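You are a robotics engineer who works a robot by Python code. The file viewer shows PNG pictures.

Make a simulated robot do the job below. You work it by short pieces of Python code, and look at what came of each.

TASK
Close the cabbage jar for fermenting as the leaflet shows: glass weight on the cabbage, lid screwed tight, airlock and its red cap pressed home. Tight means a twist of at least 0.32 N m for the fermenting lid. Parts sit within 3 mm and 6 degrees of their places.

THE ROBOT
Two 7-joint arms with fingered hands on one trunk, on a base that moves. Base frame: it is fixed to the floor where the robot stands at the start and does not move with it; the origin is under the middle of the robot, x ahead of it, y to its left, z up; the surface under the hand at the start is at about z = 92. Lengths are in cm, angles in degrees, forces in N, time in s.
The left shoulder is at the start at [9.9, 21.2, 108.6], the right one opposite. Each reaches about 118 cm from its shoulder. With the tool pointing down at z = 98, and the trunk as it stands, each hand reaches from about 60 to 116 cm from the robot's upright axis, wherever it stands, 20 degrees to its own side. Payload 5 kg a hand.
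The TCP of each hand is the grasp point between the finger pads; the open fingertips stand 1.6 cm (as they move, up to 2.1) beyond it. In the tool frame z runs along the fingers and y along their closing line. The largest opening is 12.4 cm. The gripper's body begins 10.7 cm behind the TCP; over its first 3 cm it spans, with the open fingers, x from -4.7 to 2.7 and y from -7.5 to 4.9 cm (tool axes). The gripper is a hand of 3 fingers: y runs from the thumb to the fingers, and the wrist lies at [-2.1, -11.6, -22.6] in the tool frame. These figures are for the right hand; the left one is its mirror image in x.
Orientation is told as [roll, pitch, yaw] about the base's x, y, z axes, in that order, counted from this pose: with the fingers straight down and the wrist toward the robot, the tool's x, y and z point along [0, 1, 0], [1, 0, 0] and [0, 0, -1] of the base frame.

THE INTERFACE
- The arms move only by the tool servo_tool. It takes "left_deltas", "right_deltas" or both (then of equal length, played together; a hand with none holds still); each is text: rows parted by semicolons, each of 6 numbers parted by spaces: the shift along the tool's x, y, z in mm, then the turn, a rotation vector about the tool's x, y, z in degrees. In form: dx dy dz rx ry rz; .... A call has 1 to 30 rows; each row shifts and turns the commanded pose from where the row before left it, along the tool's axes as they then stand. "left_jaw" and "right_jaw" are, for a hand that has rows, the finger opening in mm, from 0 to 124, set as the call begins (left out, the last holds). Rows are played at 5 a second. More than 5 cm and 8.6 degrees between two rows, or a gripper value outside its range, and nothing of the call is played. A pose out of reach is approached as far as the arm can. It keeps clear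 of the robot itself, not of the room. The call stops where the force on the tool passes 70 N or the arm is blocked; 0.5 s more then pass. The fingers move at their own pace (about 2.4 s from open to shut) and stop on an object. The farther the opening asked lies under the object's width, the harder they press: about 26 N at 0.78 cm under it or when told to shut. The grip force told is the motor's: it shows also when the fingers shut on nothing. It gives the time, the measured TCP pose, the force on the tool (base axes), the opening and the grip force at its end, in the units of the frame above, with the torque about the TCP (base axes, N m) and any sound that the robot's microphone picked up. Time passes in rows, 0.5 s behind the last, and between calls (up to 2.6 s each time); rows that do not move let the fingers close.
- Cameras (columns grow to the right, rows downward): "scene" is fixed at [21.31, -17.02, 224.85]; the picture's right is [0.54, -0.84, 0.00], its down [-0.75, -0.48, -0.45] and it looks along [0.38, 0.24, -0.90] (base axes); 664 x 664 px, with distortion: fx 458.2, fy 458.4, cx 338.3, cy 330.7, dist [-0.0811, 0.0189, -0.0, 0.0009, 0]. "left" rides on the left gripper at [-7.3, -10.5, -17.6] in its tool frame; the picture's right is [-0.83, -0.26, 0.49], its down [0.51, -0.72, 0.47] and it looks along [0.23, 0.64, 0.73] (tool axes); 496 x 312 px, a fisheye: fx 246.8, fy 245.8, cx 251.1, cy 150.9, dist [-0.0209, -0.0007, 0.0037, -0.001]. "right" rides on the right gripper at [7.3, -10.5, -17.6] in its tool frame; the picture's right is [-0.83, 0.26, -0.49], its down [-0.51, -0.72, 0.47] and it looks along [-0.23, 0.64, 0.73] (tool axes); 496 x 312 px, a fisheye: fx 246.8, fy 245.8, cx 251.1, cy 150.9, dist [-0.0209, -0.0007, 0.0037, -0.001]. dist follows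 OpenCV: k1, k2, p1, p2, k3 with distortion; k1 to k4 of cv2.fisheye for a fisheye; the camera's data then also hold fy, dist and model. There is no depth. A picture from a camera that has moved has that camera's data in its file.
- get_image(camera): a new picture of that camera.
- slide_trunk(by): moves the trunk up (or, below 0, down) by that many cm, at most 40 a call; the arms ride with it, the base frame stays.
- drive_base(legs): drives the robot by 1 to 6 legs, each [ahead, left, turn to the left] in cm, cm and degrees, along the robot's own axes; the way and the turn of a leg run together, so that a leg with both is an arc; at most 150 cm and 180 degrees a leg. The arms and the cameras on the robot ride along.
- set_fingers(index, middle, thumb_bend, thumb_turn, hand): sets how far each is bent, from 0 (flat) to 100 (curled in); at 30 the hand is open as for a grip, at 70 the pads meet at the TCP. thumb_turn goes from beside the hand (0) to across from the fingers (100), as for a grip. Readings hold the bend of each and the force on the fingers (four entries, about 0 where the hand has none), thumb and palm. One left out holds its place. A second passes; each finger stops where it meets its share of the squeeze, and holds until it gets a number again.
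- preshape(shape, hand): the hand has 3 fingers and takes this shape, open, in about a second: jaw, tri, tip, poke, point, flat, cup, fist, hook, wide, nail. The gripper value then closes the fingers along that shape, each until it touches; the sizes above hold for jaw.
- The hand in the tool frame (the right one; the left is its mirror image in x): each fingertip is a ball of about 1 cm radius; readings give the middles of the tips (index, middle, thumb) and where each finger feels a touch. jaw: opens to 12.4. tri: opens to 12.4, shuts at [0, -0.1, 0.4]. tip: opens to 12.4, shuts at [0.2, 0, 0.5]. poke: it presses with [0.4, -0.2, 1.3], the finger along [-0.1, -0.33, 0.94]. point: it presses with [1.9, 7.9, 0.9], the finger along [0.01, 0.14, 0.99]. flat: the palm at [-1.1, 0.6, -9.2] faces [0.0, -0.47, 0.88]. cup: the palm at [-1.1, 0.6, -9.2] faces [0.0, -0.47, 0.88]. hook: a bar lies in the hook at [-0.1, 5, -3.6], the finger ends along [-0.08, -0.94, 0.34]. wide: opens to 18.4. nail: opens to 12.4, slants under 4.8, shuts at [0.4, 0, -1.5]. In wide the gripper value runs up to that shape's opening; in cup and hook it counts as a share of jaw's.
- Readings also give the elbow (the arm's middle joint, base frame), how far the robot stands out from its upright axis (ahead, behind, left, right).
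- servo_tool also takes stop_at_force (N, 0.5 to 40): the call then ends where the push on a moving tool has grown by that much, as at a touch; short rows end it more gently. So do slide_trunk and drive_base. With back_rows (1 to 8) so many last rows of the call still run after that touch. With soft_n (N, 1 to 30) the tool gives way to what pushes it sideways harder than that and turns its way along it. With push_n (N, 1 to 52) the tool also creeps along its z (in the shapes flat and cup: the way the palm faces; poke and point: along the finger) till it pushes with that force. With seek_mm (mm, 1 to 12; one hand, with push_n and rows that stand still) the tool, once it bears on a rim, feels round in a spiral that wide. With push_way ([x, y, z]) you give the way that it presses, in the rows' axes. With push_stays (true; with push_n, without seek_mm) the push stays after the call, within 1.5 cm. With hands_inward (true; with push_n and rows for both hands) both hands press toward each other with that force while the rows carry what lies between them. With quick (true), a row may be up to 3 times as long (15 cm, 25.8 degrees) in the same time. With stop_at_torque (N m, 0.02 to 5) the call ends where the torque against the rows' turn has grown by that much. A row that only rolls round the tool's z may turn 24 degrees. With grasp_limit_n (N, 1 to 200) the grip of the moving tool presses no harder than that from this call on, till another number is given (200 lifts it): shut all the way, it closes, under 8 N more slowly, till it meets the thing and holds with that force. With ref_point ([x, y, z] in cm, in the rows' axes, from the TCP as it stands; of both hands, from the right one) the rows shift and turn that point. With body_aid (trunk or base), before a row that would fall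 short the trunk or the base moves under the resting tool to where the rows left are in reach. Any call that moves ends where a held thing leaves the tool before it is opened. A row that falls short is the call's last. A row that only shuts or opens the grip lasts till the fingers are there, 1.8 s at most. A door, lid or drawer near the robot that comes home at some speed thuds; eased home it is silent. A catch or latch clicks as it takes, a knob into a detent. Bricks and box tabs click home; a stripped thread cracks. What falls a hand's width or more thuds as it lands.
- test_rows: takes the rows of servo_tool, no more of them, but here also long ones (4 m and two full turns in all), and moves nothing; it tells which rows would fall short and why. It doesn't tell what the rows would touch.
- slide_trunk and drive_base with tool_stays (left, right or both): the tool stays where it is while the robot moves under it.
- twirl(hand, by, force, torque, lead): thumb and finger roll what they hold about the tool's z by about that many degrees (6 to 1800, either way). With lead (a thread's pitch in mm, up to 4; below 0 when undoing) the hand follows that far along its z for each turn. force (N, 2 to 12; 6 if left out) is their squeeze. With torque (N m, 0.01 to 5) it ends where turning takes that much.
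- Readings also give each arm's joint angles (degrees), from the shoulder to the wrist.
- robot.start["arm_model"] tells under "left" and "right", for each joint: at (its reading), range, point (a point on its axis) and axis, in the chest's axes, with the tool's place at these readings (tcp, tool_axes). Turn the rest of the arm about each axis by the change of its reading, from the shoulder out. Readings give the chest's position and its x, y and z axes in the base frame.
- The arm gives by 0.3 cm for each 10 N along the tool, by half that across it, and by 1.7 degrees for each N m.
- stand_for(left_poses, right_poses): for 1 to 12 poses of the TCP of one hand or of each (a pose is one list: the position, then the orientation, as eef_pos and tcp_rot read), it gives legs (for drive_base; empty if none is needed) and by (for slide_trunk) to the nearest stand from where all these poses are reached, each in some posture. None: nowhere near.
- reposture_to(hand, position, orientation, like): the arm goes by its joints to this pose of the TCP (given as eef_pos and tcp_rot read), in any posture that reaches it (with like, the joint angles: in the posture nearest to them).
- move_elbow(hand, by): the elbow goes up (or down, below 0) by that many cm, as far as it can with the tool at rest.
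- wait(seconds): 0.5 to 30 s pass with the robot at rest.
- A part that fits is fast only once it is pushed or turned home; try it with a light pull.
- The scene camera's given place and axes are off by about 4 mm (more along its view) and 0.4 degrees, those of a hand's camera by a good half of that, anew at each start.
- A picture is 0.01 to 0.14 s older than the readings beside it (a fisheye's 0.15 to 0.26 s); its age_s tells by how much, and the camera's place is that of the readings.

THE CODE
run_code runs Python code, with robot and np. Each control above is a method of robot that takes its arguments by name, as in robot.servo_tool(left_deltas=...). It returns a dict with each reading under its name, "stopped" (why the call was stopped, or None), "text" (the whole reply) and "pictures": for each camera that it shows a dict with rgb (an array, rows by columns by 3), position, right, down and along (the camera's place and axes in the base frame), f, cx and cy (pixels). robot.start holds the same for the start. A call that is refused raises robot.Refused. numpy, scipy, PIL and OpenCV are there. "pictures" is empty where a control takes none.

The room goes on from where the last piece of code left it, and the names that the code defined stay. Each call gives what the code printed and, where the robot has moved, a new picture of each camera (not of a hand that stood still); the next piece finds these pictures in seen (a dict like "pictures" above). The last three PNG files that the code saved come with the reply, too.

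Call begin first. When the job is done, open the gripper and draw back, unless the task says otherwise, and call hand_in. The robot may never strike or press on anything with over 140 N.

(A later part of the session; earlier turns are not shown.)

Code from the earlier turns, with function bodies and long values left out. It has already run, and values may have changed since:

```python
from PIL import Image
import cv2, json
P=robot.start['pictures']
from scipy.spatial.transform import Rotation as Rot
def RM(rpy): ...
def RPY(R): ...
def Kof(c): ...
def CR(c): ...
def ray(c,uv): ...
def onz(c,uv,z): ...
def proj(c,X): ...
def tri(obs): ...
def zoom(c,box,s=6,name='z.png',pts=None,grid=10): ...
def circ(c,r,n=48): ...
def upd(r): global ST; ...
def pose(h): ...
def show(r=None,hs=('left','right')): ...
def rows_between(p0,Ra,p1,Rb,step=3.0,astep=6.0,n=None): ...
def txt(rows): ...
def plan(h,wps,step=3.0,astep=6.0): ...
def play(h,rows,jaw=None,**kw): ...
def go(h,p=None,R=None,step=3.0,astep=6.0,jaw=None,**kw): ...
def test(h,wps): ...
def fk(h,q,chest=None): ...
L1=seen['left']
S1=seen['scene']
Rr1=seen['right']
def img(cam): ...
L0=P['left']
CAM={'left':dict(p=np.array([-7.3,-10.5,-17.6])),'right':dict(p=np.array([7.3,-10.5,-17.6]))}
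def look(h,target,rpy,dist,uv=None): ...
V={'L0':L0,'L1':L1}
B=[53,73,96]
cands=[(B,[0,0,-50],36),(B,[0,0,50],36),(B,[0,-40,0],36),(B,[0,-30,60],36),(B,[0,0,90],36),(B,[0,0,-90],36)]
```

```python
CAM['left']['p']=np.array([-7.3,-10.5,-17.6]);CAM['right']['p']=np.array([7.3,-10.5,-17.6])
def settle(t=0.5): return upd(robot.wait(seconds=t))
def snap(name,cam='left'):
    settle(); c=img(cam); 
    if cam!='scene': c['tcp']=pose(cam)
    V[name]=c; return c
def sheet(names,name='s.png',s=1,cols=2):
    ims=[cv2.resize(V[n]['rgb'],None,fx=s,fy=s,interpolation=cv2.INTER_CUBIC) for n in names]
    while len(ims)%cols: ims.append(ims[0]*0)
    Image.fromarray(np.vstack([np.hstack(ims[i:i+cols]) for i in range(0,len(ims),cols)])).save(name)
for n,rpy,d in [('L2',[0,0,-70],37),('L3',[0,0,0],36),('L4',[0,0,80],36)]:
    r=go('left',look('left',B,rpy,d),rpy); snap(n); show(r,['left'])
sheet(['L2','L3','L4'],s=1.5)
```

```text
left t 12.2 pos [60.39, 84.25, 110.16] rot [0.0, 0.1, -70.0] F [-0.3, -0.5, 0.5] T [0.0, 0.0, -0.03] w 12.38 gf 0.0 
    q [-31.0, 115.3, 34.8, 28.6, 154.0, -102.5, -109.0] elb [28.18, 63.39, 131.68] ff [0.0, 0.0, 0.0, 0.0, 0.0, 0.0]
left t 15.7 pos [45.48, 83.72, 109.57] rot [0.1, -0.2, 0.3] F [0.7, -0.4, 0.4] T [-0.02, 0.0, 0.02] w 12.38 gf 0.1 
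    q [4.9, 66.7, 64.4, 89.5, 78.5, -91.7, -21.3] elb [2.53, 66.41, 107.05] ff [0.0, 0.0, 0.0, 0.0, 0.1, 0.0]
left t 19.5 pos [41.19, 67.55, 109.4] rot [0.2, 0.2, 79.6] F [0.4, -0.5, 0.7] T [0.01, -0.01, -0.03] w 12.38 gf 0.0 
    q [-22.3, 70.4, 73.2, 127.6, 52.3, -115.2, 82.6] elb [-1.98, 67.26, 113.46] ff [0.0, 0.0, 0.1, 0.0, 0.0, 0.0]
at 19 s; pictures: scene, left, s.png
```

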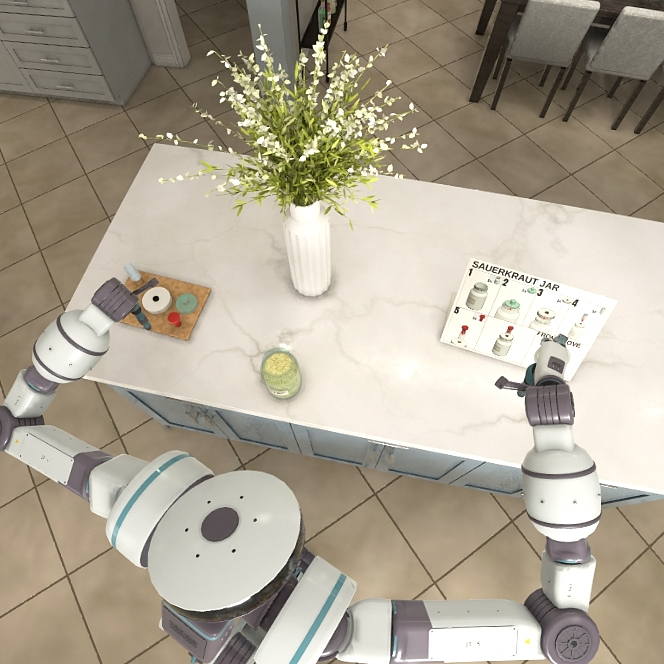

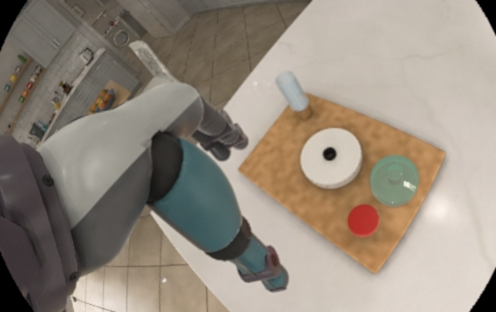

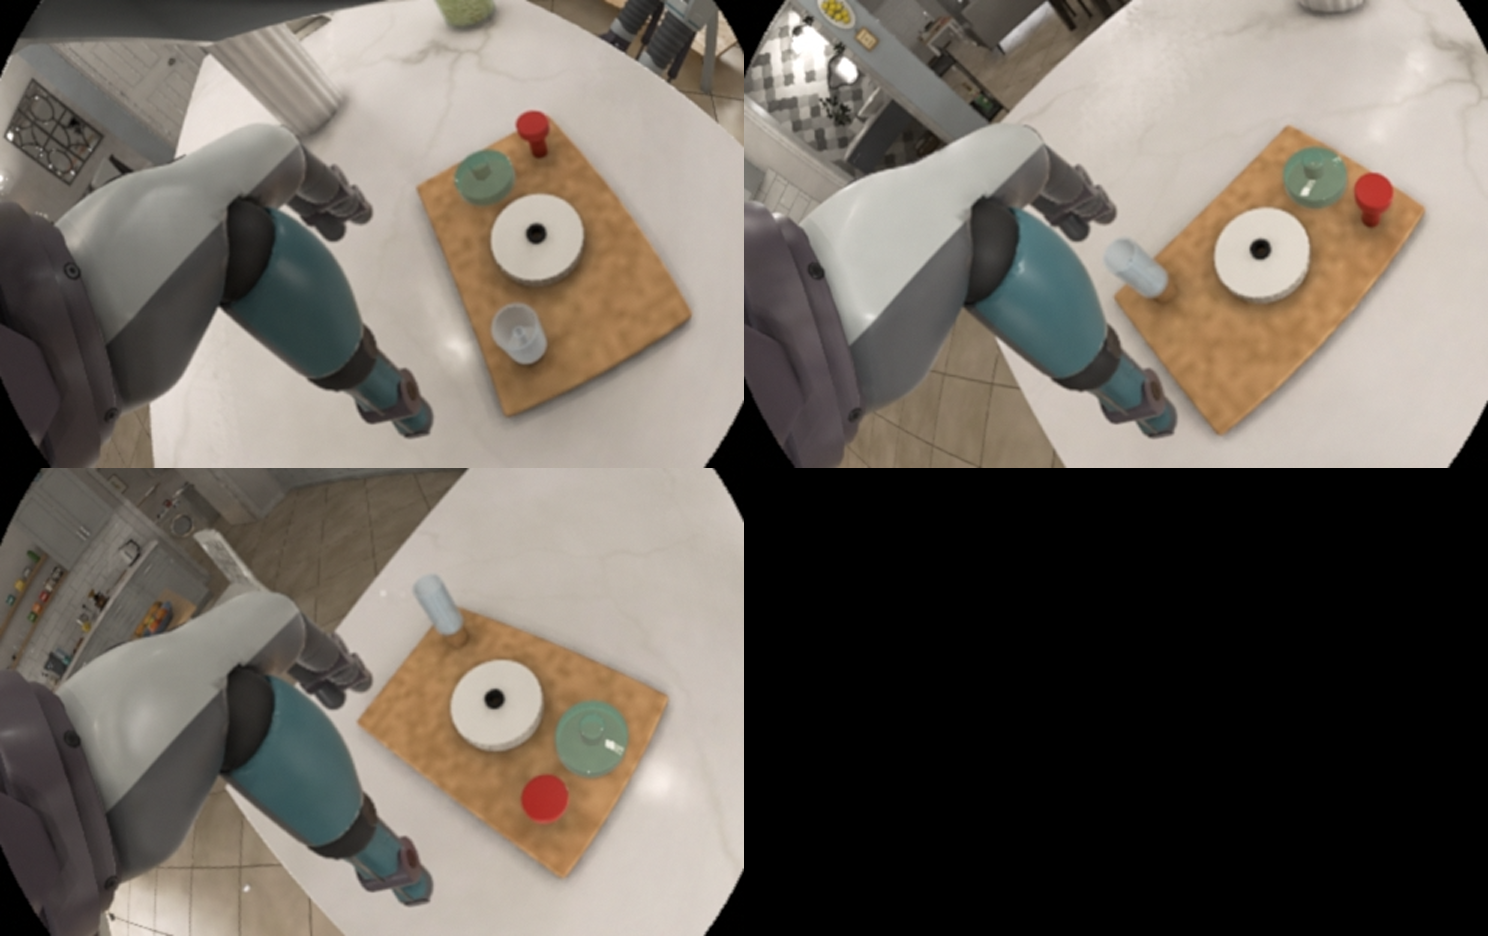

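```python
rpy=[0,-45,10]; p=look('left',[53,74,97],rpy,34); print(p)
wps=[([38,80,112],[0,-20,20]),(p,rpy)]
test('left',wps)
```

```text
[ 38.52  82.14 100.66]
6 rows: every row is in reach
left fingertips at the last pose, as now bent (base frame): [[43.9, 82.1, 105.2], [43.6, 84.6, 105.2], [33.7, 81.2, 95.3]]
at 19 s; pictures: scene
```

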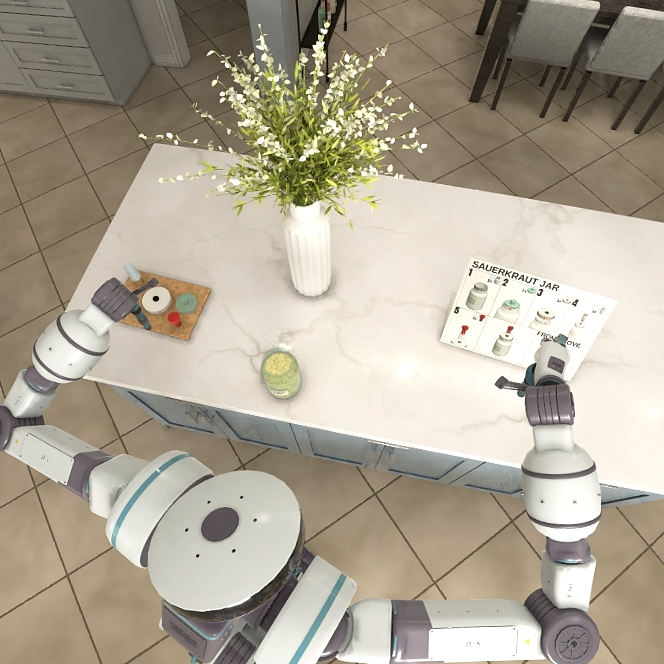

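```python
r=play('left',plan('left',[([38,80,112],[0,-20,20]),(p+[0,0,1.5],rpy)])); c=snap('L5'); show(r,['left'])
zoom(c,(245,80,445,230),6,'a.png')
```

```text
left t 23.6 pos [38.57, 82.11, 101.94] rot [-0.1, -45.4, 10.3] F [0.9, -0.8, 0.3] T [0.01, -0.01, 0.02] w 12.38 gf 0.1 
    q [-3.1, 33.0, 74.3, 107.0, 93.7, -50.7, -39.7] elb [-11.8, 50.28, 89.3] ff [0.1, 0.0, 0.0, 0.0, 0.0, 0.0]
at 24 s; pictures: scene, left, a.png
```

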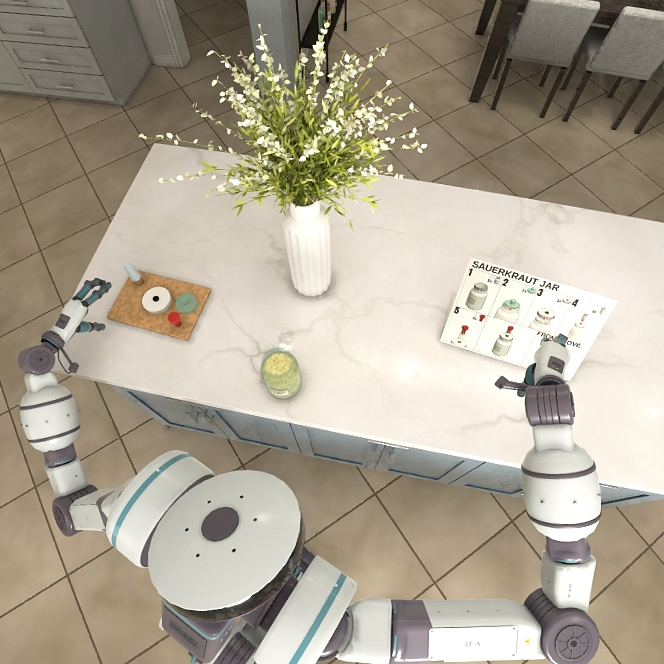

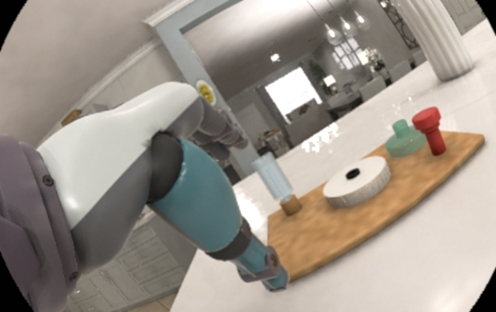

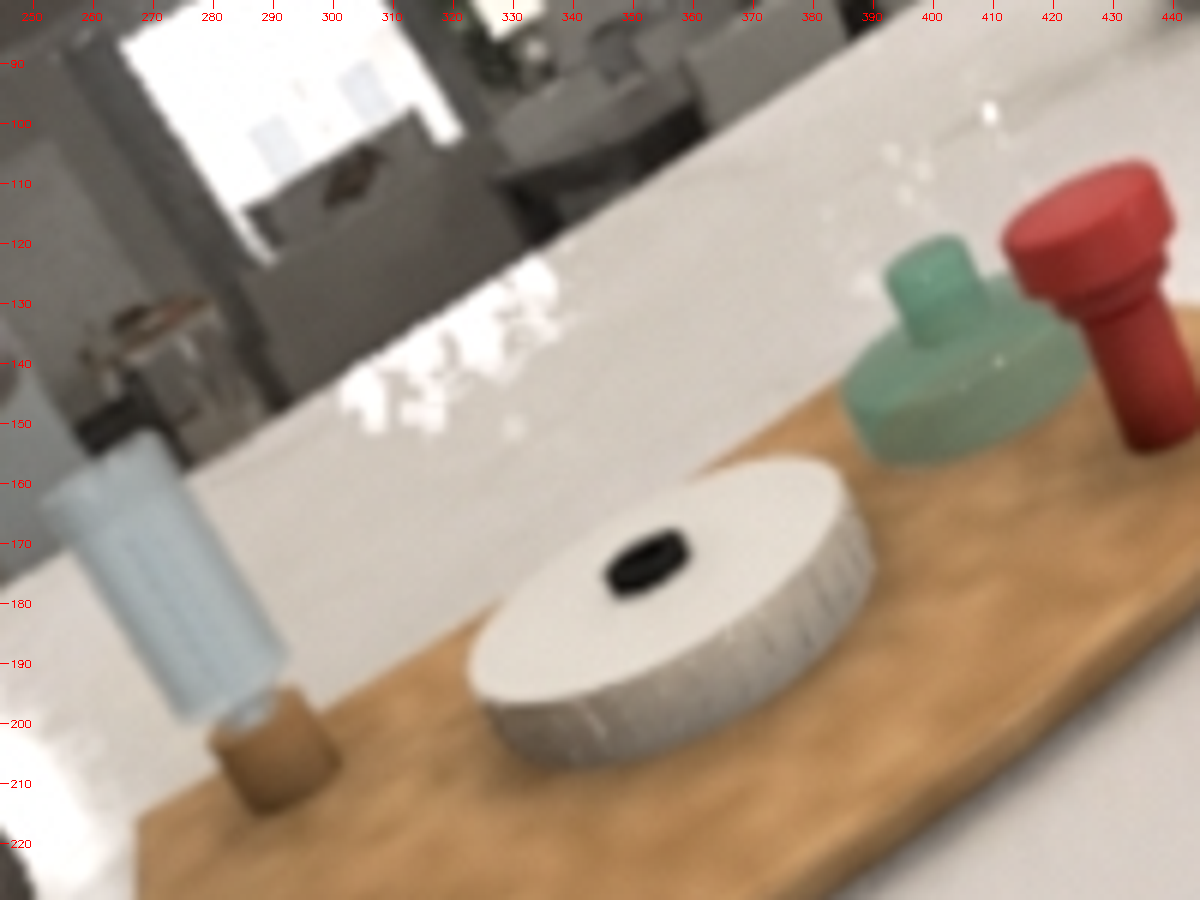

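```python
from scipy.optimize import least_squares
from scipy.ndimage import map_coordinates, gaussian_filter
from scipy.spatial import ConvexHull
def corr(c,e):
    if e is None: return c
    d=dict(c); Rc=CR(c); d['position']=np.array(c['position'])+Rc@e[:3]
    R2=Rc@Rot.from_rotvec(np.radians(e[3:6])).as_matrix(); u,_,vt=np.linalg.svd(R2); R2=u@vt
    d['right'],d['down'],d['along']=R2.T; return d
def cylpts(cy,n=60):
    x,y,r,z0,z1=cy; return np.vstack([circ([x,y,z0],r,n),circ([x,y,z1],r,n)])
def hull(c,cy):
    p=proj(c,cylpts(cy)); return p[ConvexHull(p).vertices]
def sd(H,pts):
    # signed distance (outside +) to convex polygon H (ccw)
    E=np.roll(H,-1,0)-H; N=np.stack([E[:,1],-E[:,0]],1); N/=np.linalg.norm(N,axis=1)[:,None]+1e-12
    return ((pts[:,None,:]-H[None])*N[None]).sum(2).max(1)
def samp(H,ds=1.5):
    Hc=np.vstack([H,H[:1]]); s=np.r_[0,np.cumsum(np.linalg.norm(np.diff(Hc,axis=0),axis=1))]
    t=np.arange(0,s[-1],ds); f=lambda t:np.stack([np.interp(t%s[-1],s,Hc[:,i]) for i in (0,1)],1)
    T=f(t+.7)-f(t-.7); N=np.stack([T[:,1],-T[:,0]],1); N/=np.linalg.norm(N,axis=1)[:,None]
    return f(t),N
def edges(c,p,N,w=3,thr=4):
    im=gaussian_filter(c['rgb'].astype(float),(.6,.6,0)); o=np.arange(-w-.5,w+.51,.25)
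    Q=p[:,None,:]+o[None,:,None]*N[:,None,:]
    v=np.stack([map_coordinates(im[...,k],[Q[...,1],Q[...,0]],order=3,mode='nearest') for k in range(3)],-1)
    g=np.linalg.norm(v[:,4:]-v[:,:-4],axis=-1); oo=o[2:-2]; k=g.argmax(1)
    ok=(k>0)&(k<len(oo)-1)&(g.max(1)>thr)&(p[:,0]>3)&(p[:,1]>3)&(p[:,0]<im.shape[1]-4)&(p[:,1]<im.shape[0]-4)
    k=np.clip(k,1,len(oo)-2); i=np.arange(len(p)); a,b,d=g[i,k-1],g[i,k],g[i,k+1]
    off=oo[k]+.25*.5*(a-d)/np.minimum(a-2*b+d,-1e-6)
    return (p+off[:,None]*N)[ok]
HM={}
def handmask(h,c):
    return HM.get(h)
def fit(model,x0,views,efree=True,e0=None,ws=(4,3,2,1.5),prior=None,skip=None,masks=None,fs=.4):
    x=np.array(x0,float); n=len(x); e=np.zeros(6) if e0 is None else np.array(e0)
    for w in ws:
        D=[]
        for vn in views:
            c=corr(V[vn],e); cys=model(x); Hs=[hull(c,cy) for cy in cys]
            for j,H in enumerate(Hs):
                if skip and skip(vn,j): continue
                p,N=samp(H); ok=np.ones(len(p),bool)
                for k,H2 in enumerate(Hs):
                    if k!=j and not (k,j) in INSIDE: ok&=sd(H2,p)>1.5
                if masks and vn in masks:
                    m=masks[vn]; ok&=~m[np.clip(p[:,1].astype(int),0,m.shape[0]-1),np.clip(p[:,0].astype(int),0,m.shape[1]-1)]
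                if ok.sum()>3:
                    q=edges(c,p[ok],N[ok],w)
                    if len(q): D.append((vn,j,q))
        def res(z):
            ee=z[n:] if efree else e; cys=model(z[:n]); cs={vn:corr(V[vn],ee) for vn in views}
            r=[sd(hull(cs[vn],cys[j]),q) for vn,j,q in D]
            if efree: r.append(np.r_[ee[:3]/.25,ee[3:]/.25]*.5)
            r.append((z[:n]-x0)*(0.05 if prior is None else prior))
            return np.concatenate(r)
        s=least_squares(res,np.r_[x,e] if efree else x,loss='soft_l1',f_scale=fs,max_nfev=12,diff_step=None,x_scale=1.)
        x=s.x[:n]; e=s.x[n:] if efree else e
        print('w',w,'n',len(s.fun),'med',np.median(np.abs(s.fun)).round(3),'rms',s.fun.std().round(3))
    return x,e
def overlay(vn,cys,e,box=None,s=5,name=None):
    c=corr(V[vn],e); pts=np.vstack([cylpts(cy,40) for cy in cys]); p=proj(c,pts)
    if box is None: box=(max(0,p[:,0].min()-10),max(0,p[:,1].min()-10),min(c['rgb'].shape[1],p[:,0].max()+10),min(c['rgb'].shape[0],p[:,1].max()+10))
    return zoom(c,box,s,name,pts)
def blob(c,X,rad,fn):
    p=proj(c,X)[0]; yy,xx=np.mgrid[:c['rgb'].shape[0],:c['rgb'].shape[1]]
    m=fn(c['rgb'].astype(float))*(np.hypot(xx-p[0],yy-p[1])<rad); return np.array([(xx*m).sum(),(yy*m).sum()])/m.sum()
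obs=[(V[n],blob(V[n],[52,74.5,95],13,lambda a:a.sum(2)<300)) for n in ['L1','L2','L3','L4','L5']]
print(tri(obs))
c=V['L5']
print(tri([(V['L1'],(408.8,151.5)),(c,(424.5,115))]),tri([(V['L1'],(276.5,186.3)),(c,(261.5,157.5))]),tri([(V['L1'],(377.5,133)),(c,(399,122))]))
```

```text
(array([51.27, 74.47, 95.38]), [array([1.08, 0.41]), array([0.5, 0.5]), array([0.34, 0.32]), array([ 0.98, -1.45]), array([-0.39, -0.4 ])])
(array([48.92, 62.9 , 98.1 ]), [array([ 0.4 , -0.22]), array([-0.43,  0.4 ])]) (array([ 53.68,  85.29, 102.88]), [array([ 0.42, -0.46]), array([-0.55,  0.36])]) (array([55.89, 65.1 , 97.09]), [array([ 0.65, -0.42]), array([-0.7 ,  0.61])])
at 24 s; pictures: none, as the robot has not moved
```

```python
INSIDE={(0,1)}
def model(x):
    zb=x[0]
    return [(x[1],x[2],x[3],zb,x[4]),(x[1],x[2],x[5],x[4],x[6]),
            (x[7],x[8],x[9],zb,x[10]),(x[7],x[8],x[11],x[10],x[12]),
            (x[13],x[14],x[15],x[16],x[17]),(x[13],x[14],x[18],zb,x[16]),
            (x[19],x[20],x[21],x[22],x[23]),(x[19],x[20],x[24],zb,x[25])]
x0=[92.9, 51.3,74.5,4.5,95,0.9,95.4, 55.9,65.1,3.3,94.7,1.05,97.1, 48.9,62.9,1.8,96.7,98.1,0.9, 53.7,85.3,1.5,96,102.9,1.2,95.3]
names=['L1','L2','L3','L4','L5']
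x,eL=fit(model,x0,names)
print(eL)
for n,cy in zip('lid grom weight knob caphead capstem airlock collar'.split(),model(x)): print(n,np.array(cy))
PARTS=model(x)
overlay('L5',PARTS,eL,name='a.png',s=6);overlay('L2',PARTS,eL,name='b.png',s=6);overlay('L4',PARTS,eL,name='c.png',s=6);
```

```text
w 4 n 1735 med 0.309 rms 0.902
w 3 n 1836 med 0.291 rms 0.714
w 2 n 1783 med 0.261 rms 0.483
w 1.5 n 1777 med 0.255 rms 0.418
[-0.51  0.11 -0.48  0.08  0.86  0.27]
lid [51.18 74.35  4.79 93.03 94.83]
grom [51.18 74.35  0.99 94.83 95.28]
weight [55.65 64.76  3.54 93.03 94.64]
knob [55.65 64.76  1.17 94.64 96.9 ]
caphead [48.36 62.62  1.86 97.11 98.19]
capstem [48.36 62.62  1.01 93.03 97.11]
airlock [ 53.5   85.23   1.69  96.22 102.81]
collar [53.5  85.23  1.46 93.03 95.15]
at 24 s; pictures: a.png, b.png, c.png
```

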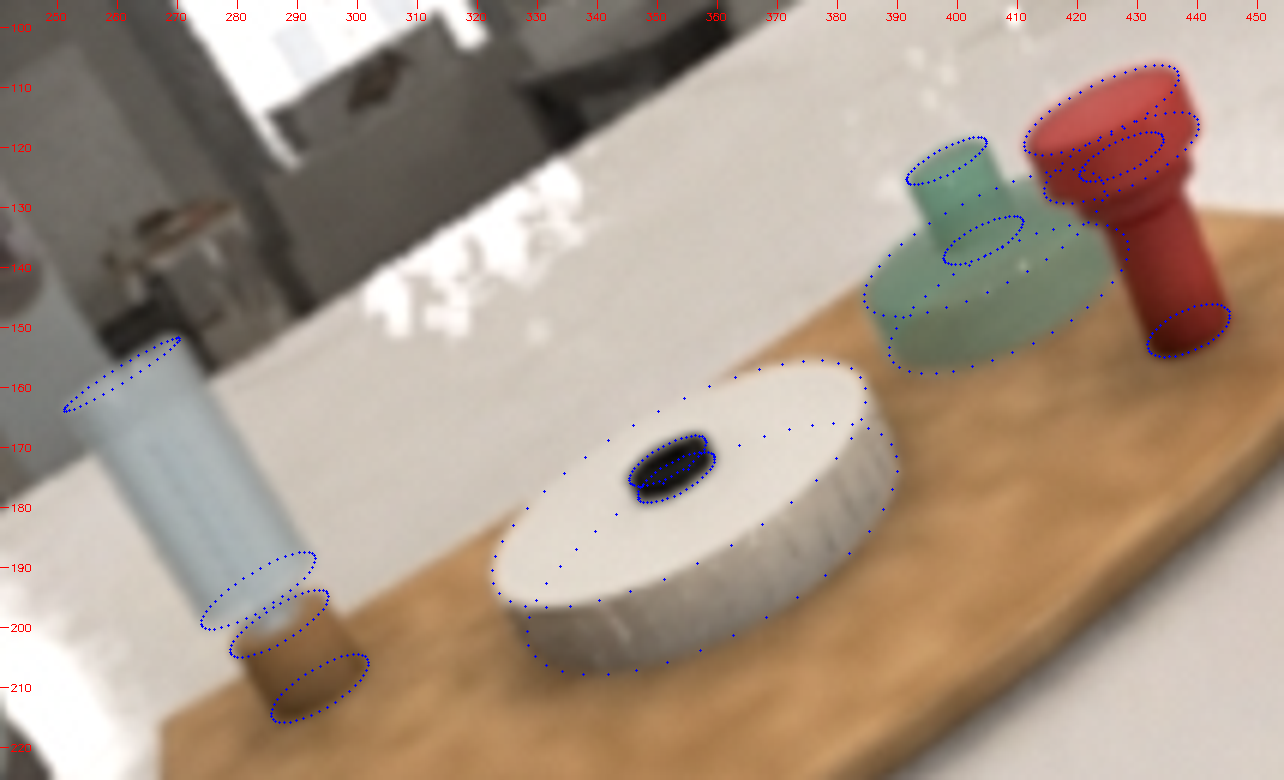

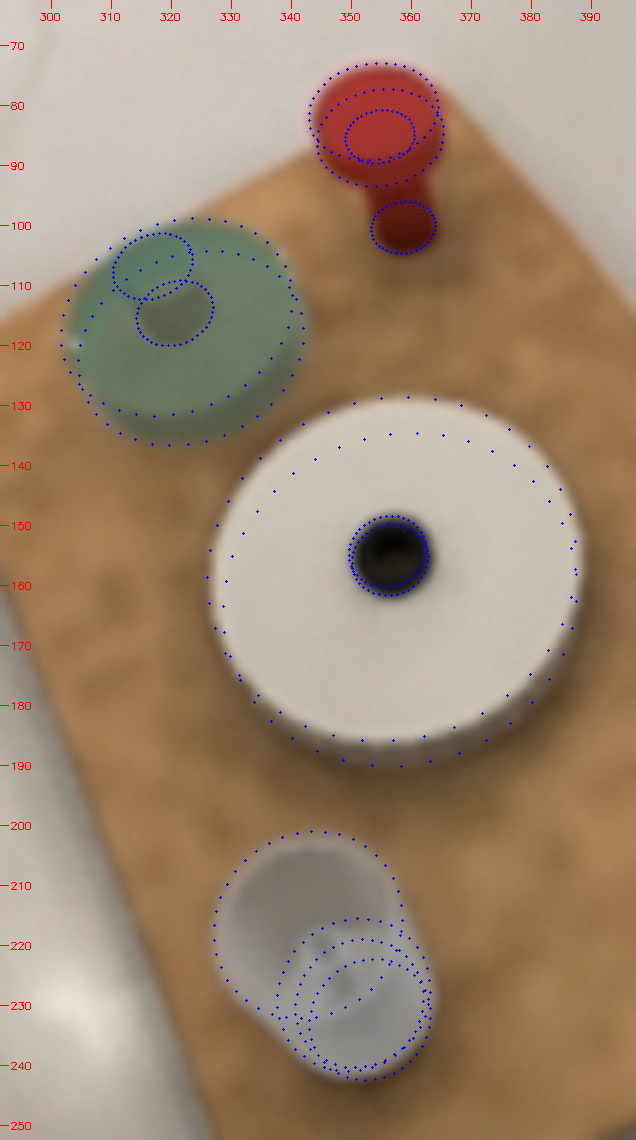

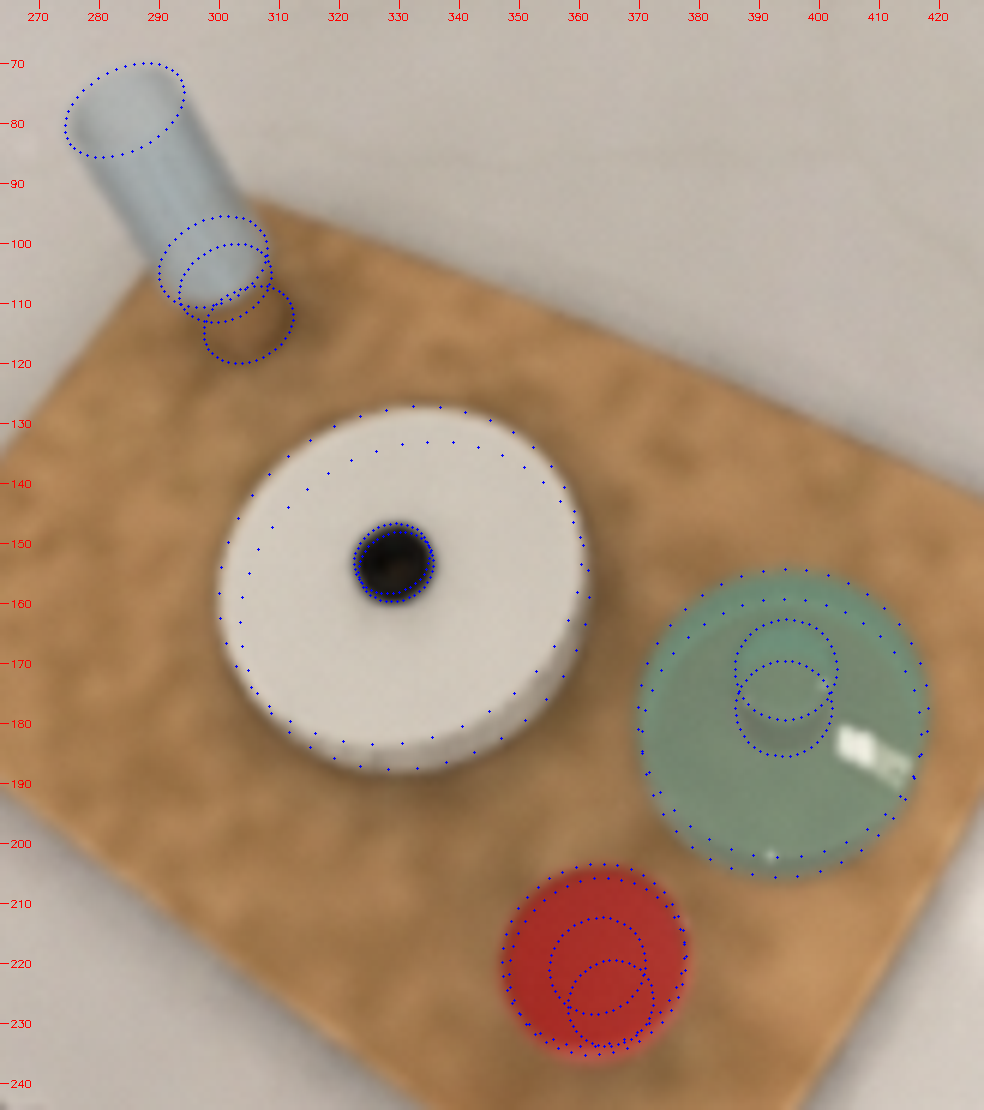

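```python
J=[51.8,22.5,103]
for rpy,d in [([0,0,0],42),([0,0,-70],42),([0,-40,-40],36),([0,-20,-100],40)]:
    p=look('left',J,rpy,d);print(rpy,p)
    test('left',[([40,70,122],[0,0,0]),(p,rpy)])
```

```text
[0, 0, 0] [ 41.31  33.79 121.56]
7 rows: left hand would fall short: row 7 (row 7: joint 4 at its end (1 is at the shoulder); short by 2.3 cm and 0.0 degrees; the last pose is in reach with the trunk moved by -5.0 cm; with body_aid the robot looks for a place from which the rows are in reach)
left fingertips at the last pose, as now bent (base frame): [[48.5, 32.8, 121.1], [48.6, 35.3, 121.0], [34.2, 33.8, 121.4]]
[0, 0, -70] [ 58.82  36.22 121.56]
7 rows: every row is in reach
left fingertips at the last pose, as now bent (base frame): [[60.5, 29.2, 121.0], [62.9, 29.9, 120.9], [56.4, 42.9, 121.3]]
[0, -40, -40] [ 47.7   39.94 108.44]
7 rows: every row is in reach
left fingertips at the last pose, as now bent (base frame): [[51.5, 35.5, 112.6], [53.2, 37.4, 112.6], [43.5, 43.4, 103.7]]
[0, -20, -100] [ 65.28  35.03 115.58]
9 rows: every row is in reach
left fingertips at the last pose, as now bent (base frame): [[63.3, 28.4, 117.5], [65.7, 27.9, 117.4], [66.5, 41.6, 112.8]]
at 24 s; pictures: scene
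```

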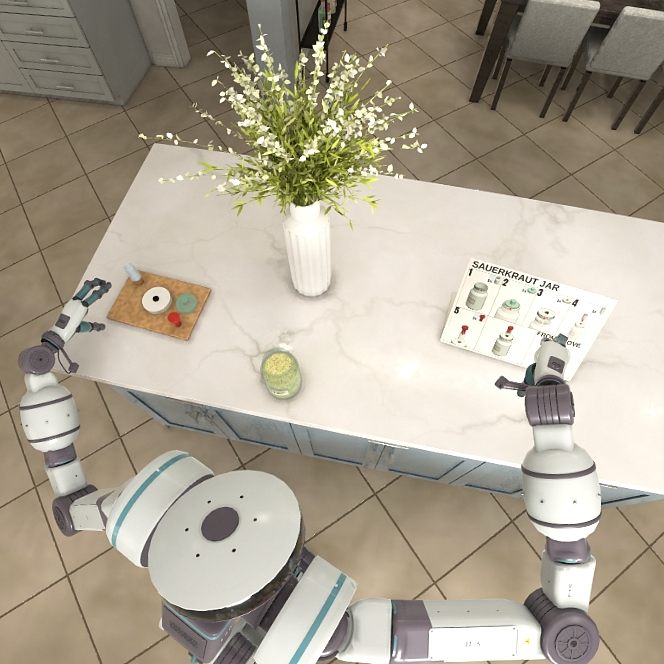

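```python
test('left',[([40,70,122],[0,0,0]),([51.8,22.5,125],[0,0,-40]),([51.8,22.5,108],[0,0,-40])]+[(None,[0,0,y]) for y in range(-30,71,10)])
test('left',[([40,70,122],[0,0,0]),([51.8,22.5,125],[0,0,-40]),([51.8,22.5,108],[0,0,-40])]+[(None,[0,0,y]) for y in range(-50,-151,-10)])
def sideR(az,tilt=0):
    z=np.array([np.cos(np.radians(az))*np.cos(np.radians(tilt)),np.sin(np.radians(az))*np.cos(np.radians(tilt)),-np.sin(np.radians(tilt))])
    y=np.array([np.sin(np.radians(az)),-np.cos(np.radians(az)),0]); return np.array([np.cross(y,z),y,z]).T
for az in (60,80,100):
    R=sideR(az,10); c=np.array([51.8,22.5,98.5])
    test('right',[([65,-15,120],RM([0,-15,0])),(c-R[:,2]*18+[0,0,8],R),(c-R[:,2]*14,R),(c,R)])
```

```text
21 rows: left hand would fall short: row 13, 14, 15, 16, 17, 18, 19 (row 13: joint 4 at its end (1 is at the shoulder); short by 0.2 cm and 5.0 degrees; another posture of the arm reaches the last pose; with body_aid the robot looks for a place from which the rows are in reach)
left fingertips at the last pose, as now bent (base frame): [[55.1, 28.8, 107.5], [52.7, 29.8, 107.4], [49.3, 15.7, 107.7]]
21 rows: every row is in reach
left fingertips at the last pose, as now bent (base frame): [[45.2, 19.7, 107.6], [46.3, 17.5, 107.4], [58.0, 26.0, 107.7]]
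11 rows: right hand would fall short: row 5, 6, 7, 8, 9, 10, 11 (row 5: joint 4 at its end (1 is at the shoulder); short by 4.3 cm and 10.0 degrees; another posture of the arm reaches the last pose; with body_aid the robot looks for a place from which the rows are in reach)
right fingertips at the last pose, as now bent (base frame): [[58.5, 19.5, 99.3], [58.4, 19.2, 96.8], [45.9, 26.4, 98.4]]
11 rows: right hand would fall short: row 6, 7, 8, 9, 10, 11 (row 6: joint 4 at its end (1 is at the shoulder); short by 5.0 cm and 14.0 degrees; another posture of the arm reaches the last pose; with body_aid the robot looks for a place from which the rows are in reach)
right fingertips at the last pose, as now bent (base frame): [[59.1, 21.9, 99.3], [59.2, 21.6, 96.8], [45.0, 24.1, 98.4]]
11 rows: every row is in reach
right fingertips at the last pose, as now bent (base frame): [[59.0, 24.4, 99.3], [59.1, 24.1, 96.8], [44.9, 21.6, 98.4]]
at 24 s; pictures: scene
```

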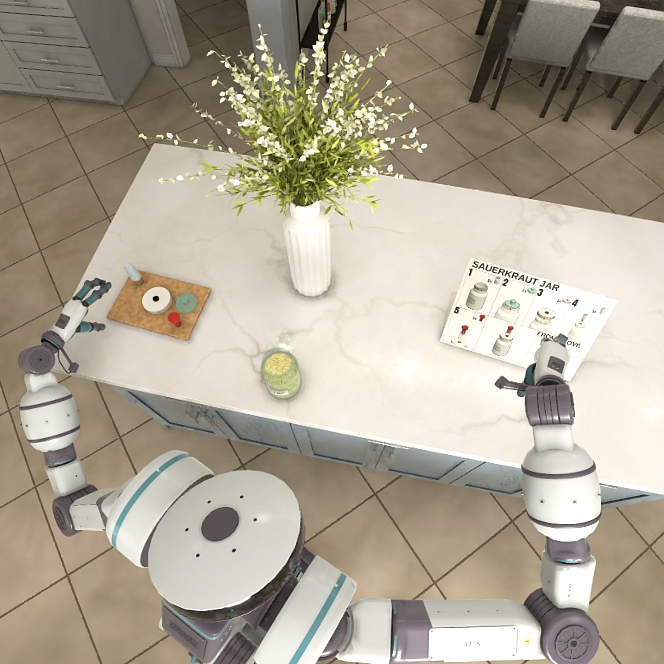

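```python
r=go('left',[42,75,120],[0,0,0])
r=upd(robot.drive_base(legs=[[-13,0,0]])); print(r['text'])
test('left',[([51.8,22.5,125],[0,0,-40]),([51.8,22.5,108],[0,0,-40])]+[(None,[0,0,y]) for y in range(-30,71,10)])
test('left',[([51.8,22.5,125],[0,0,-40]),([51.8,22.5,108],[0,0,-40])]+[(None,[0,0,y]) for y in range(-50,-151,-10)])
for az in (60,80,100):
    R=sideR(az,10); c=np.array([51.8,22.5,98.5])
    test('right',[([60,-15,120],RM([0,-15,0])),(c-R[:,2]*18+[0,0,8],R),(c-R[:,2]*14,R),(c,R)])
```

```text
time: 27.8
left_eef_pos: [29.31, 74.85, 119.73]
left_tcp_rot: [-0.1, 0.2, -0.3]
left_wrist_force: [0.2, -0.9, -0.9]
left_ft_torque: [0.0, 0.0, -0.03]
left_gripper_width: 12.39
left_grip_force: 0.0
left_shape: jaw
left_bend: [30.0, 30.0, 30.0, 97.0]
left_finger forces: [0.0, 0.0, 0.0, 0.0, 0.0, 0.1]
left_fingertips: [[-0.86, 7.06, 0.36], [1.59, 7.18, 0.53], [0.03, -7.23, 0.18]]
left_joint angles: [-23.5, 70.2, 91.4, 101.7, 90.2, -92.8, -8.1]
left_elbow: [-15.55, 67.22, 114.81]
right_eef_pos: [69.01, -36.24, 120.13]
right_tcp_rot: [-0.1, -15.0, 0.1]
right_wrist_force: [0.4, 0.2, 0.1]
right_ft_torque: [0.03, 0.05, 0.04]
right_gripper_width: 12.37
right_grip_force: 0.0
right_shape: jaw
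right_bend: [30.0, 30.0, 30.0, 97.0]
right_finger forces: [0.0, 0.0, 0.1, 0.0, 0.1, 0.0]
right_fingertips: [[0.93, 7.11, 0.33], [-1.57, 7.17, 0.58], [0.05, -7.16, 0.18]]
right_joint angles: [109.9, 62.5, -59.0, 104.4, 59.3, -72.9, 38.9]
right_elbow: [19.24, -62.2, 121.02]
trunk travel left (down, up): [-42.2, 14.2]
robot x, y, heading: [-13.07, -0.06, -0.2]
stands out: [90.8, 26.3, 83.4, 71.3]
chest position: [-7.19, 0.02, 123.6]
chest axes: [[0.8814, -0.0017, -0.4723], [0.0019, 1.0, 0.0], [0.4723, -0.0009, 0.8814]]
19 rows: every row is in reach
left fingertips at the last pose, as now bent (base frame): [[55.2, 29.0, 107.7], [52.8, 29.9, 107.6], [49.4, 15.9, 107.9]]
19 rows: every row is in reach
left fingertips at the last pose, as now bent (base frame): [[45.3, 19.8, 107.7], [46.5, 17.6, 107.6], [58.1, 26.2, 107.9]]
11 rows: right hand would fall short: row 7, 8, 9 (row 7: joint 4 at its end (1 is at the shoulder); short by 4.6 cm and 12.0 degrees; another posture of the arm reaches the last pose; with body_aid the robot looks for a place from which the rows are in reach)
right fingertips at the last pose, as now bent (base frame): [[58.1, 19.4, 99.4], [58.1, 19.1, 96.9], [45.6, 26.3, 98.5]]
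11 rows: every row is in reach
right fingertips at the last pose, as now bent (base frame): [[58.8, 21.8, 99.4], [58.8, 21.5, 96.9], [44.6, 24.0, 98.5]]
11 rows: every row is in reach
right fingertips at the last pose, as now bent (base frame): [[58.6, 24.3, 99.4], [58.7, 24.0, 96.9], [44.5, 21.5, 98.5]]
at 28 s; pictures: scene, right, left
```

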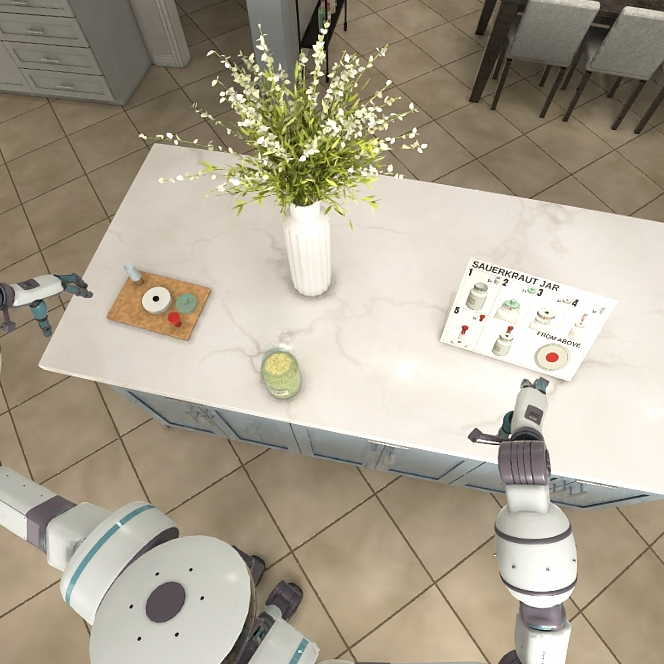

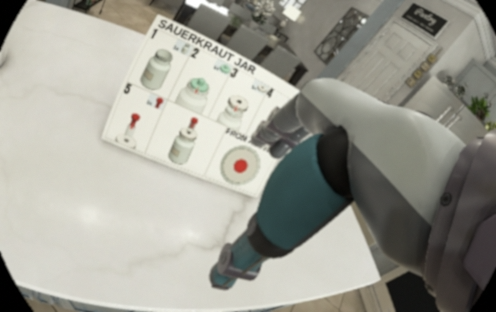

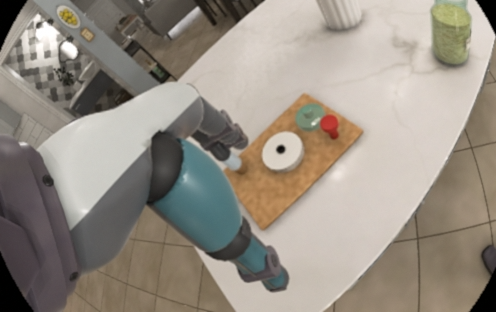

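```python
snap('L6')
for n,rpy,d in [('J1',[0,0,40],38),('J2',[0,0,-70],38),('J3',[0,-45,-30],32)]:
    p=look('left',J,rpy,d);print(rpy,p)
    r=go('left',p,rpy); snap(n); show(r,['left'])
sheet(['J1','J2','J3'],s=1.5)
```

```text
[0, 0, 40] [ 38.28  25.4  118.12]
left t 33.5 pos [38.5, 25.1, 118.37] rot [0.1, -0.1, 40.4] F [-0.4, -0.3, 0.5] T [-0.01, 0.01, 0.0] w 12.39 gf 0.1 
    q [-21.2, 118.7, 76.4, 139.9, 85.3, -105.9, 111.7] elb [14.96, 61.44, 138.88] ff [0.1, 0.1, 0.0, 0.0, 0.0, 0.0]
[0, 0, -70] [ 59.15  34.21 118.12]
left t 38.4 pos [59.05, 34.1, 118.01] rot [-0.1, 0.1, -70.2] F [-0.5, 0.4, 0.0] T [-0.01, 0.0, 0.0] w 12.39 gf 0.1 
    q [-36.1, 116.4, 76.6, 90.9, 127.1, -72.6, -45.1] elb [16.95, 62.33, 132.53] ff [0.0, 0.1, 0.0, 0.0, 0.1, 0.0]
[0, -45, -30] [ 47.51  36.92 106.15]
left t 41.6 pos [47.61, 37.07, 106.2] rot [-0.1, -45.1, -29.7] F [-0.6, -0.6, 1.4] T [0.03, -0.01, 0.0] w 12.39 gf 0.0 
    q [-42.8, 76.3, 60.5, 129.9, 116.9, -3.4, -37.4] elb [-12.88, 68.51, 118.57] ff [0.0, 0.0, 0.0, 0.1, 0.1, 0.1]
at 42 s; pictures: scene, left, s.png
```

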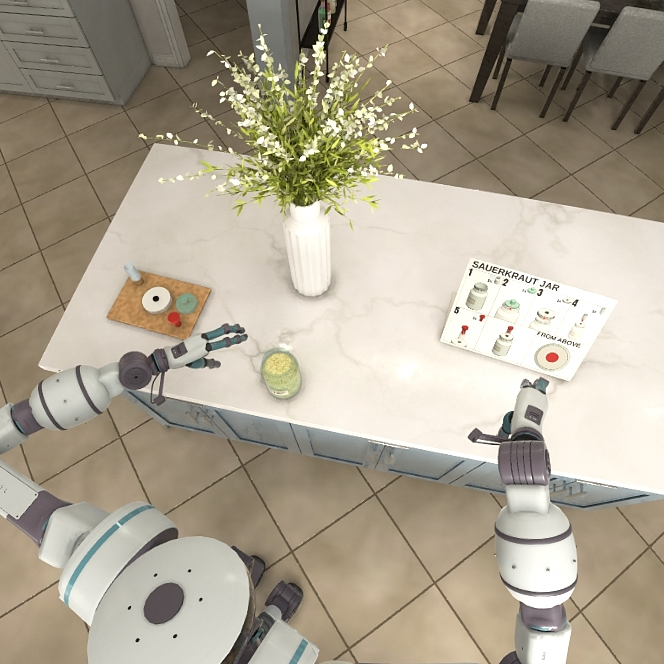

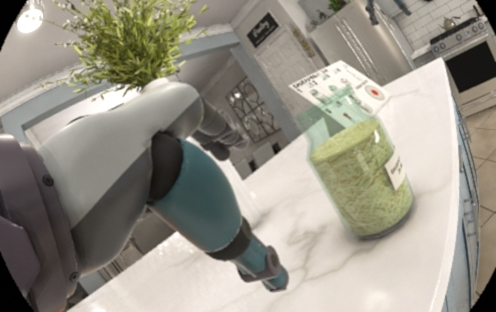

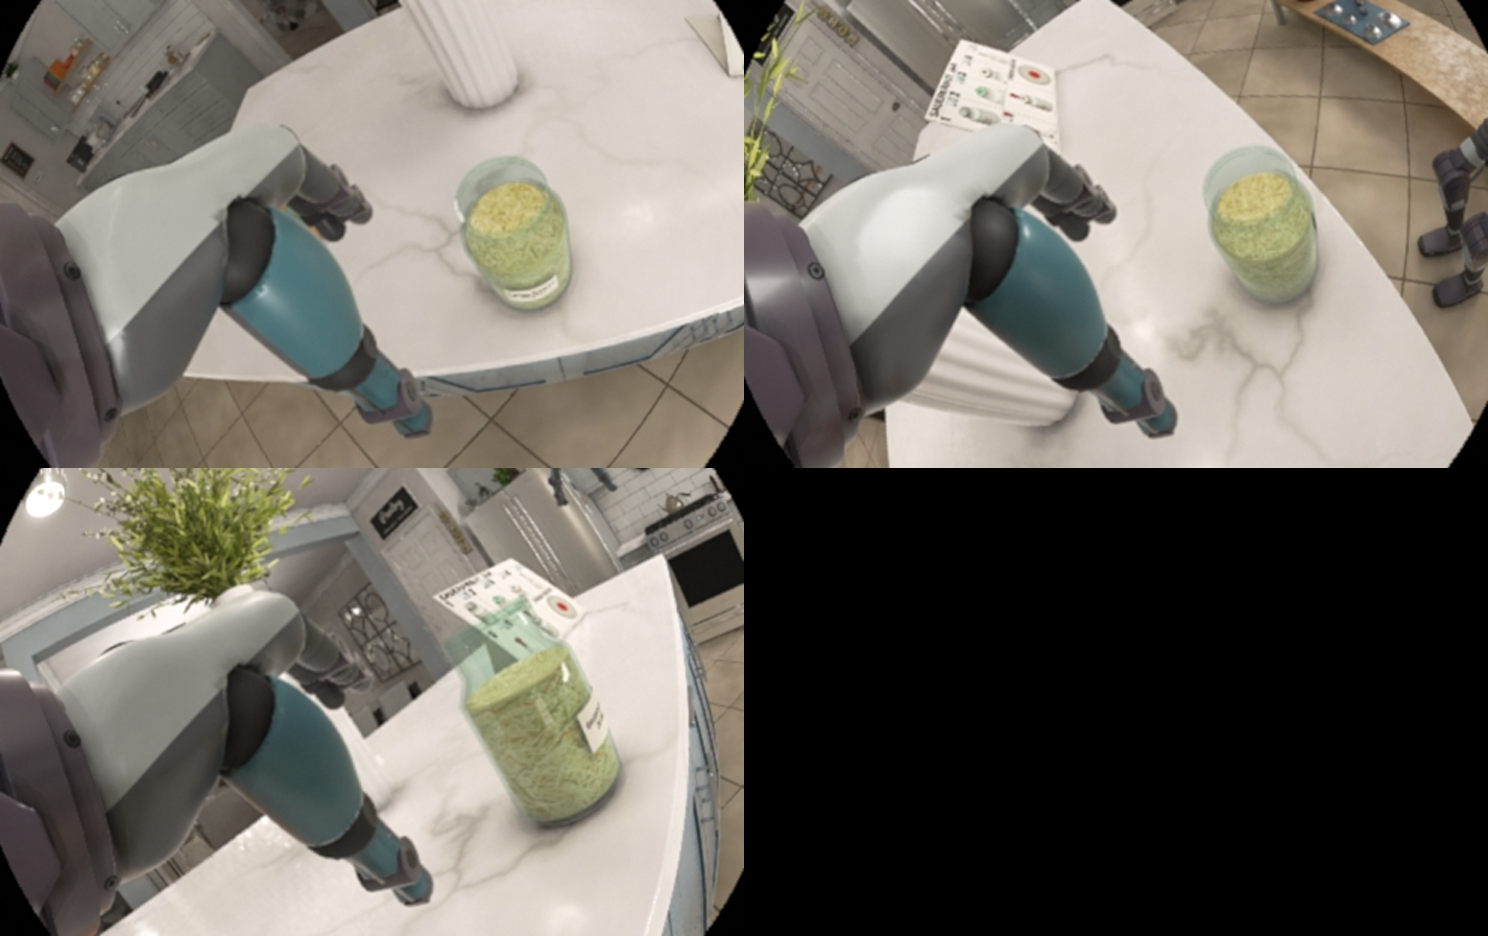

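```python
def jarm(x): return [(x[0],x[1],x[2],x[3],x[4]),(x[0],x[1],x[5],x[6],x[7])]
jx=[51.3,22.2,5.5,92.2,105.5,4.3,107.5,110.5]
overlay('J1',jarm(jx),eL,name='a.png',s=8);overlay('J2',jarm(jx),eL,name='b.png',s=8);overlay('J3',jarm(jx),eL,name='c.png',s=6);
```

```text
at 42 s; pictures: a.png, b.png, c.png
```

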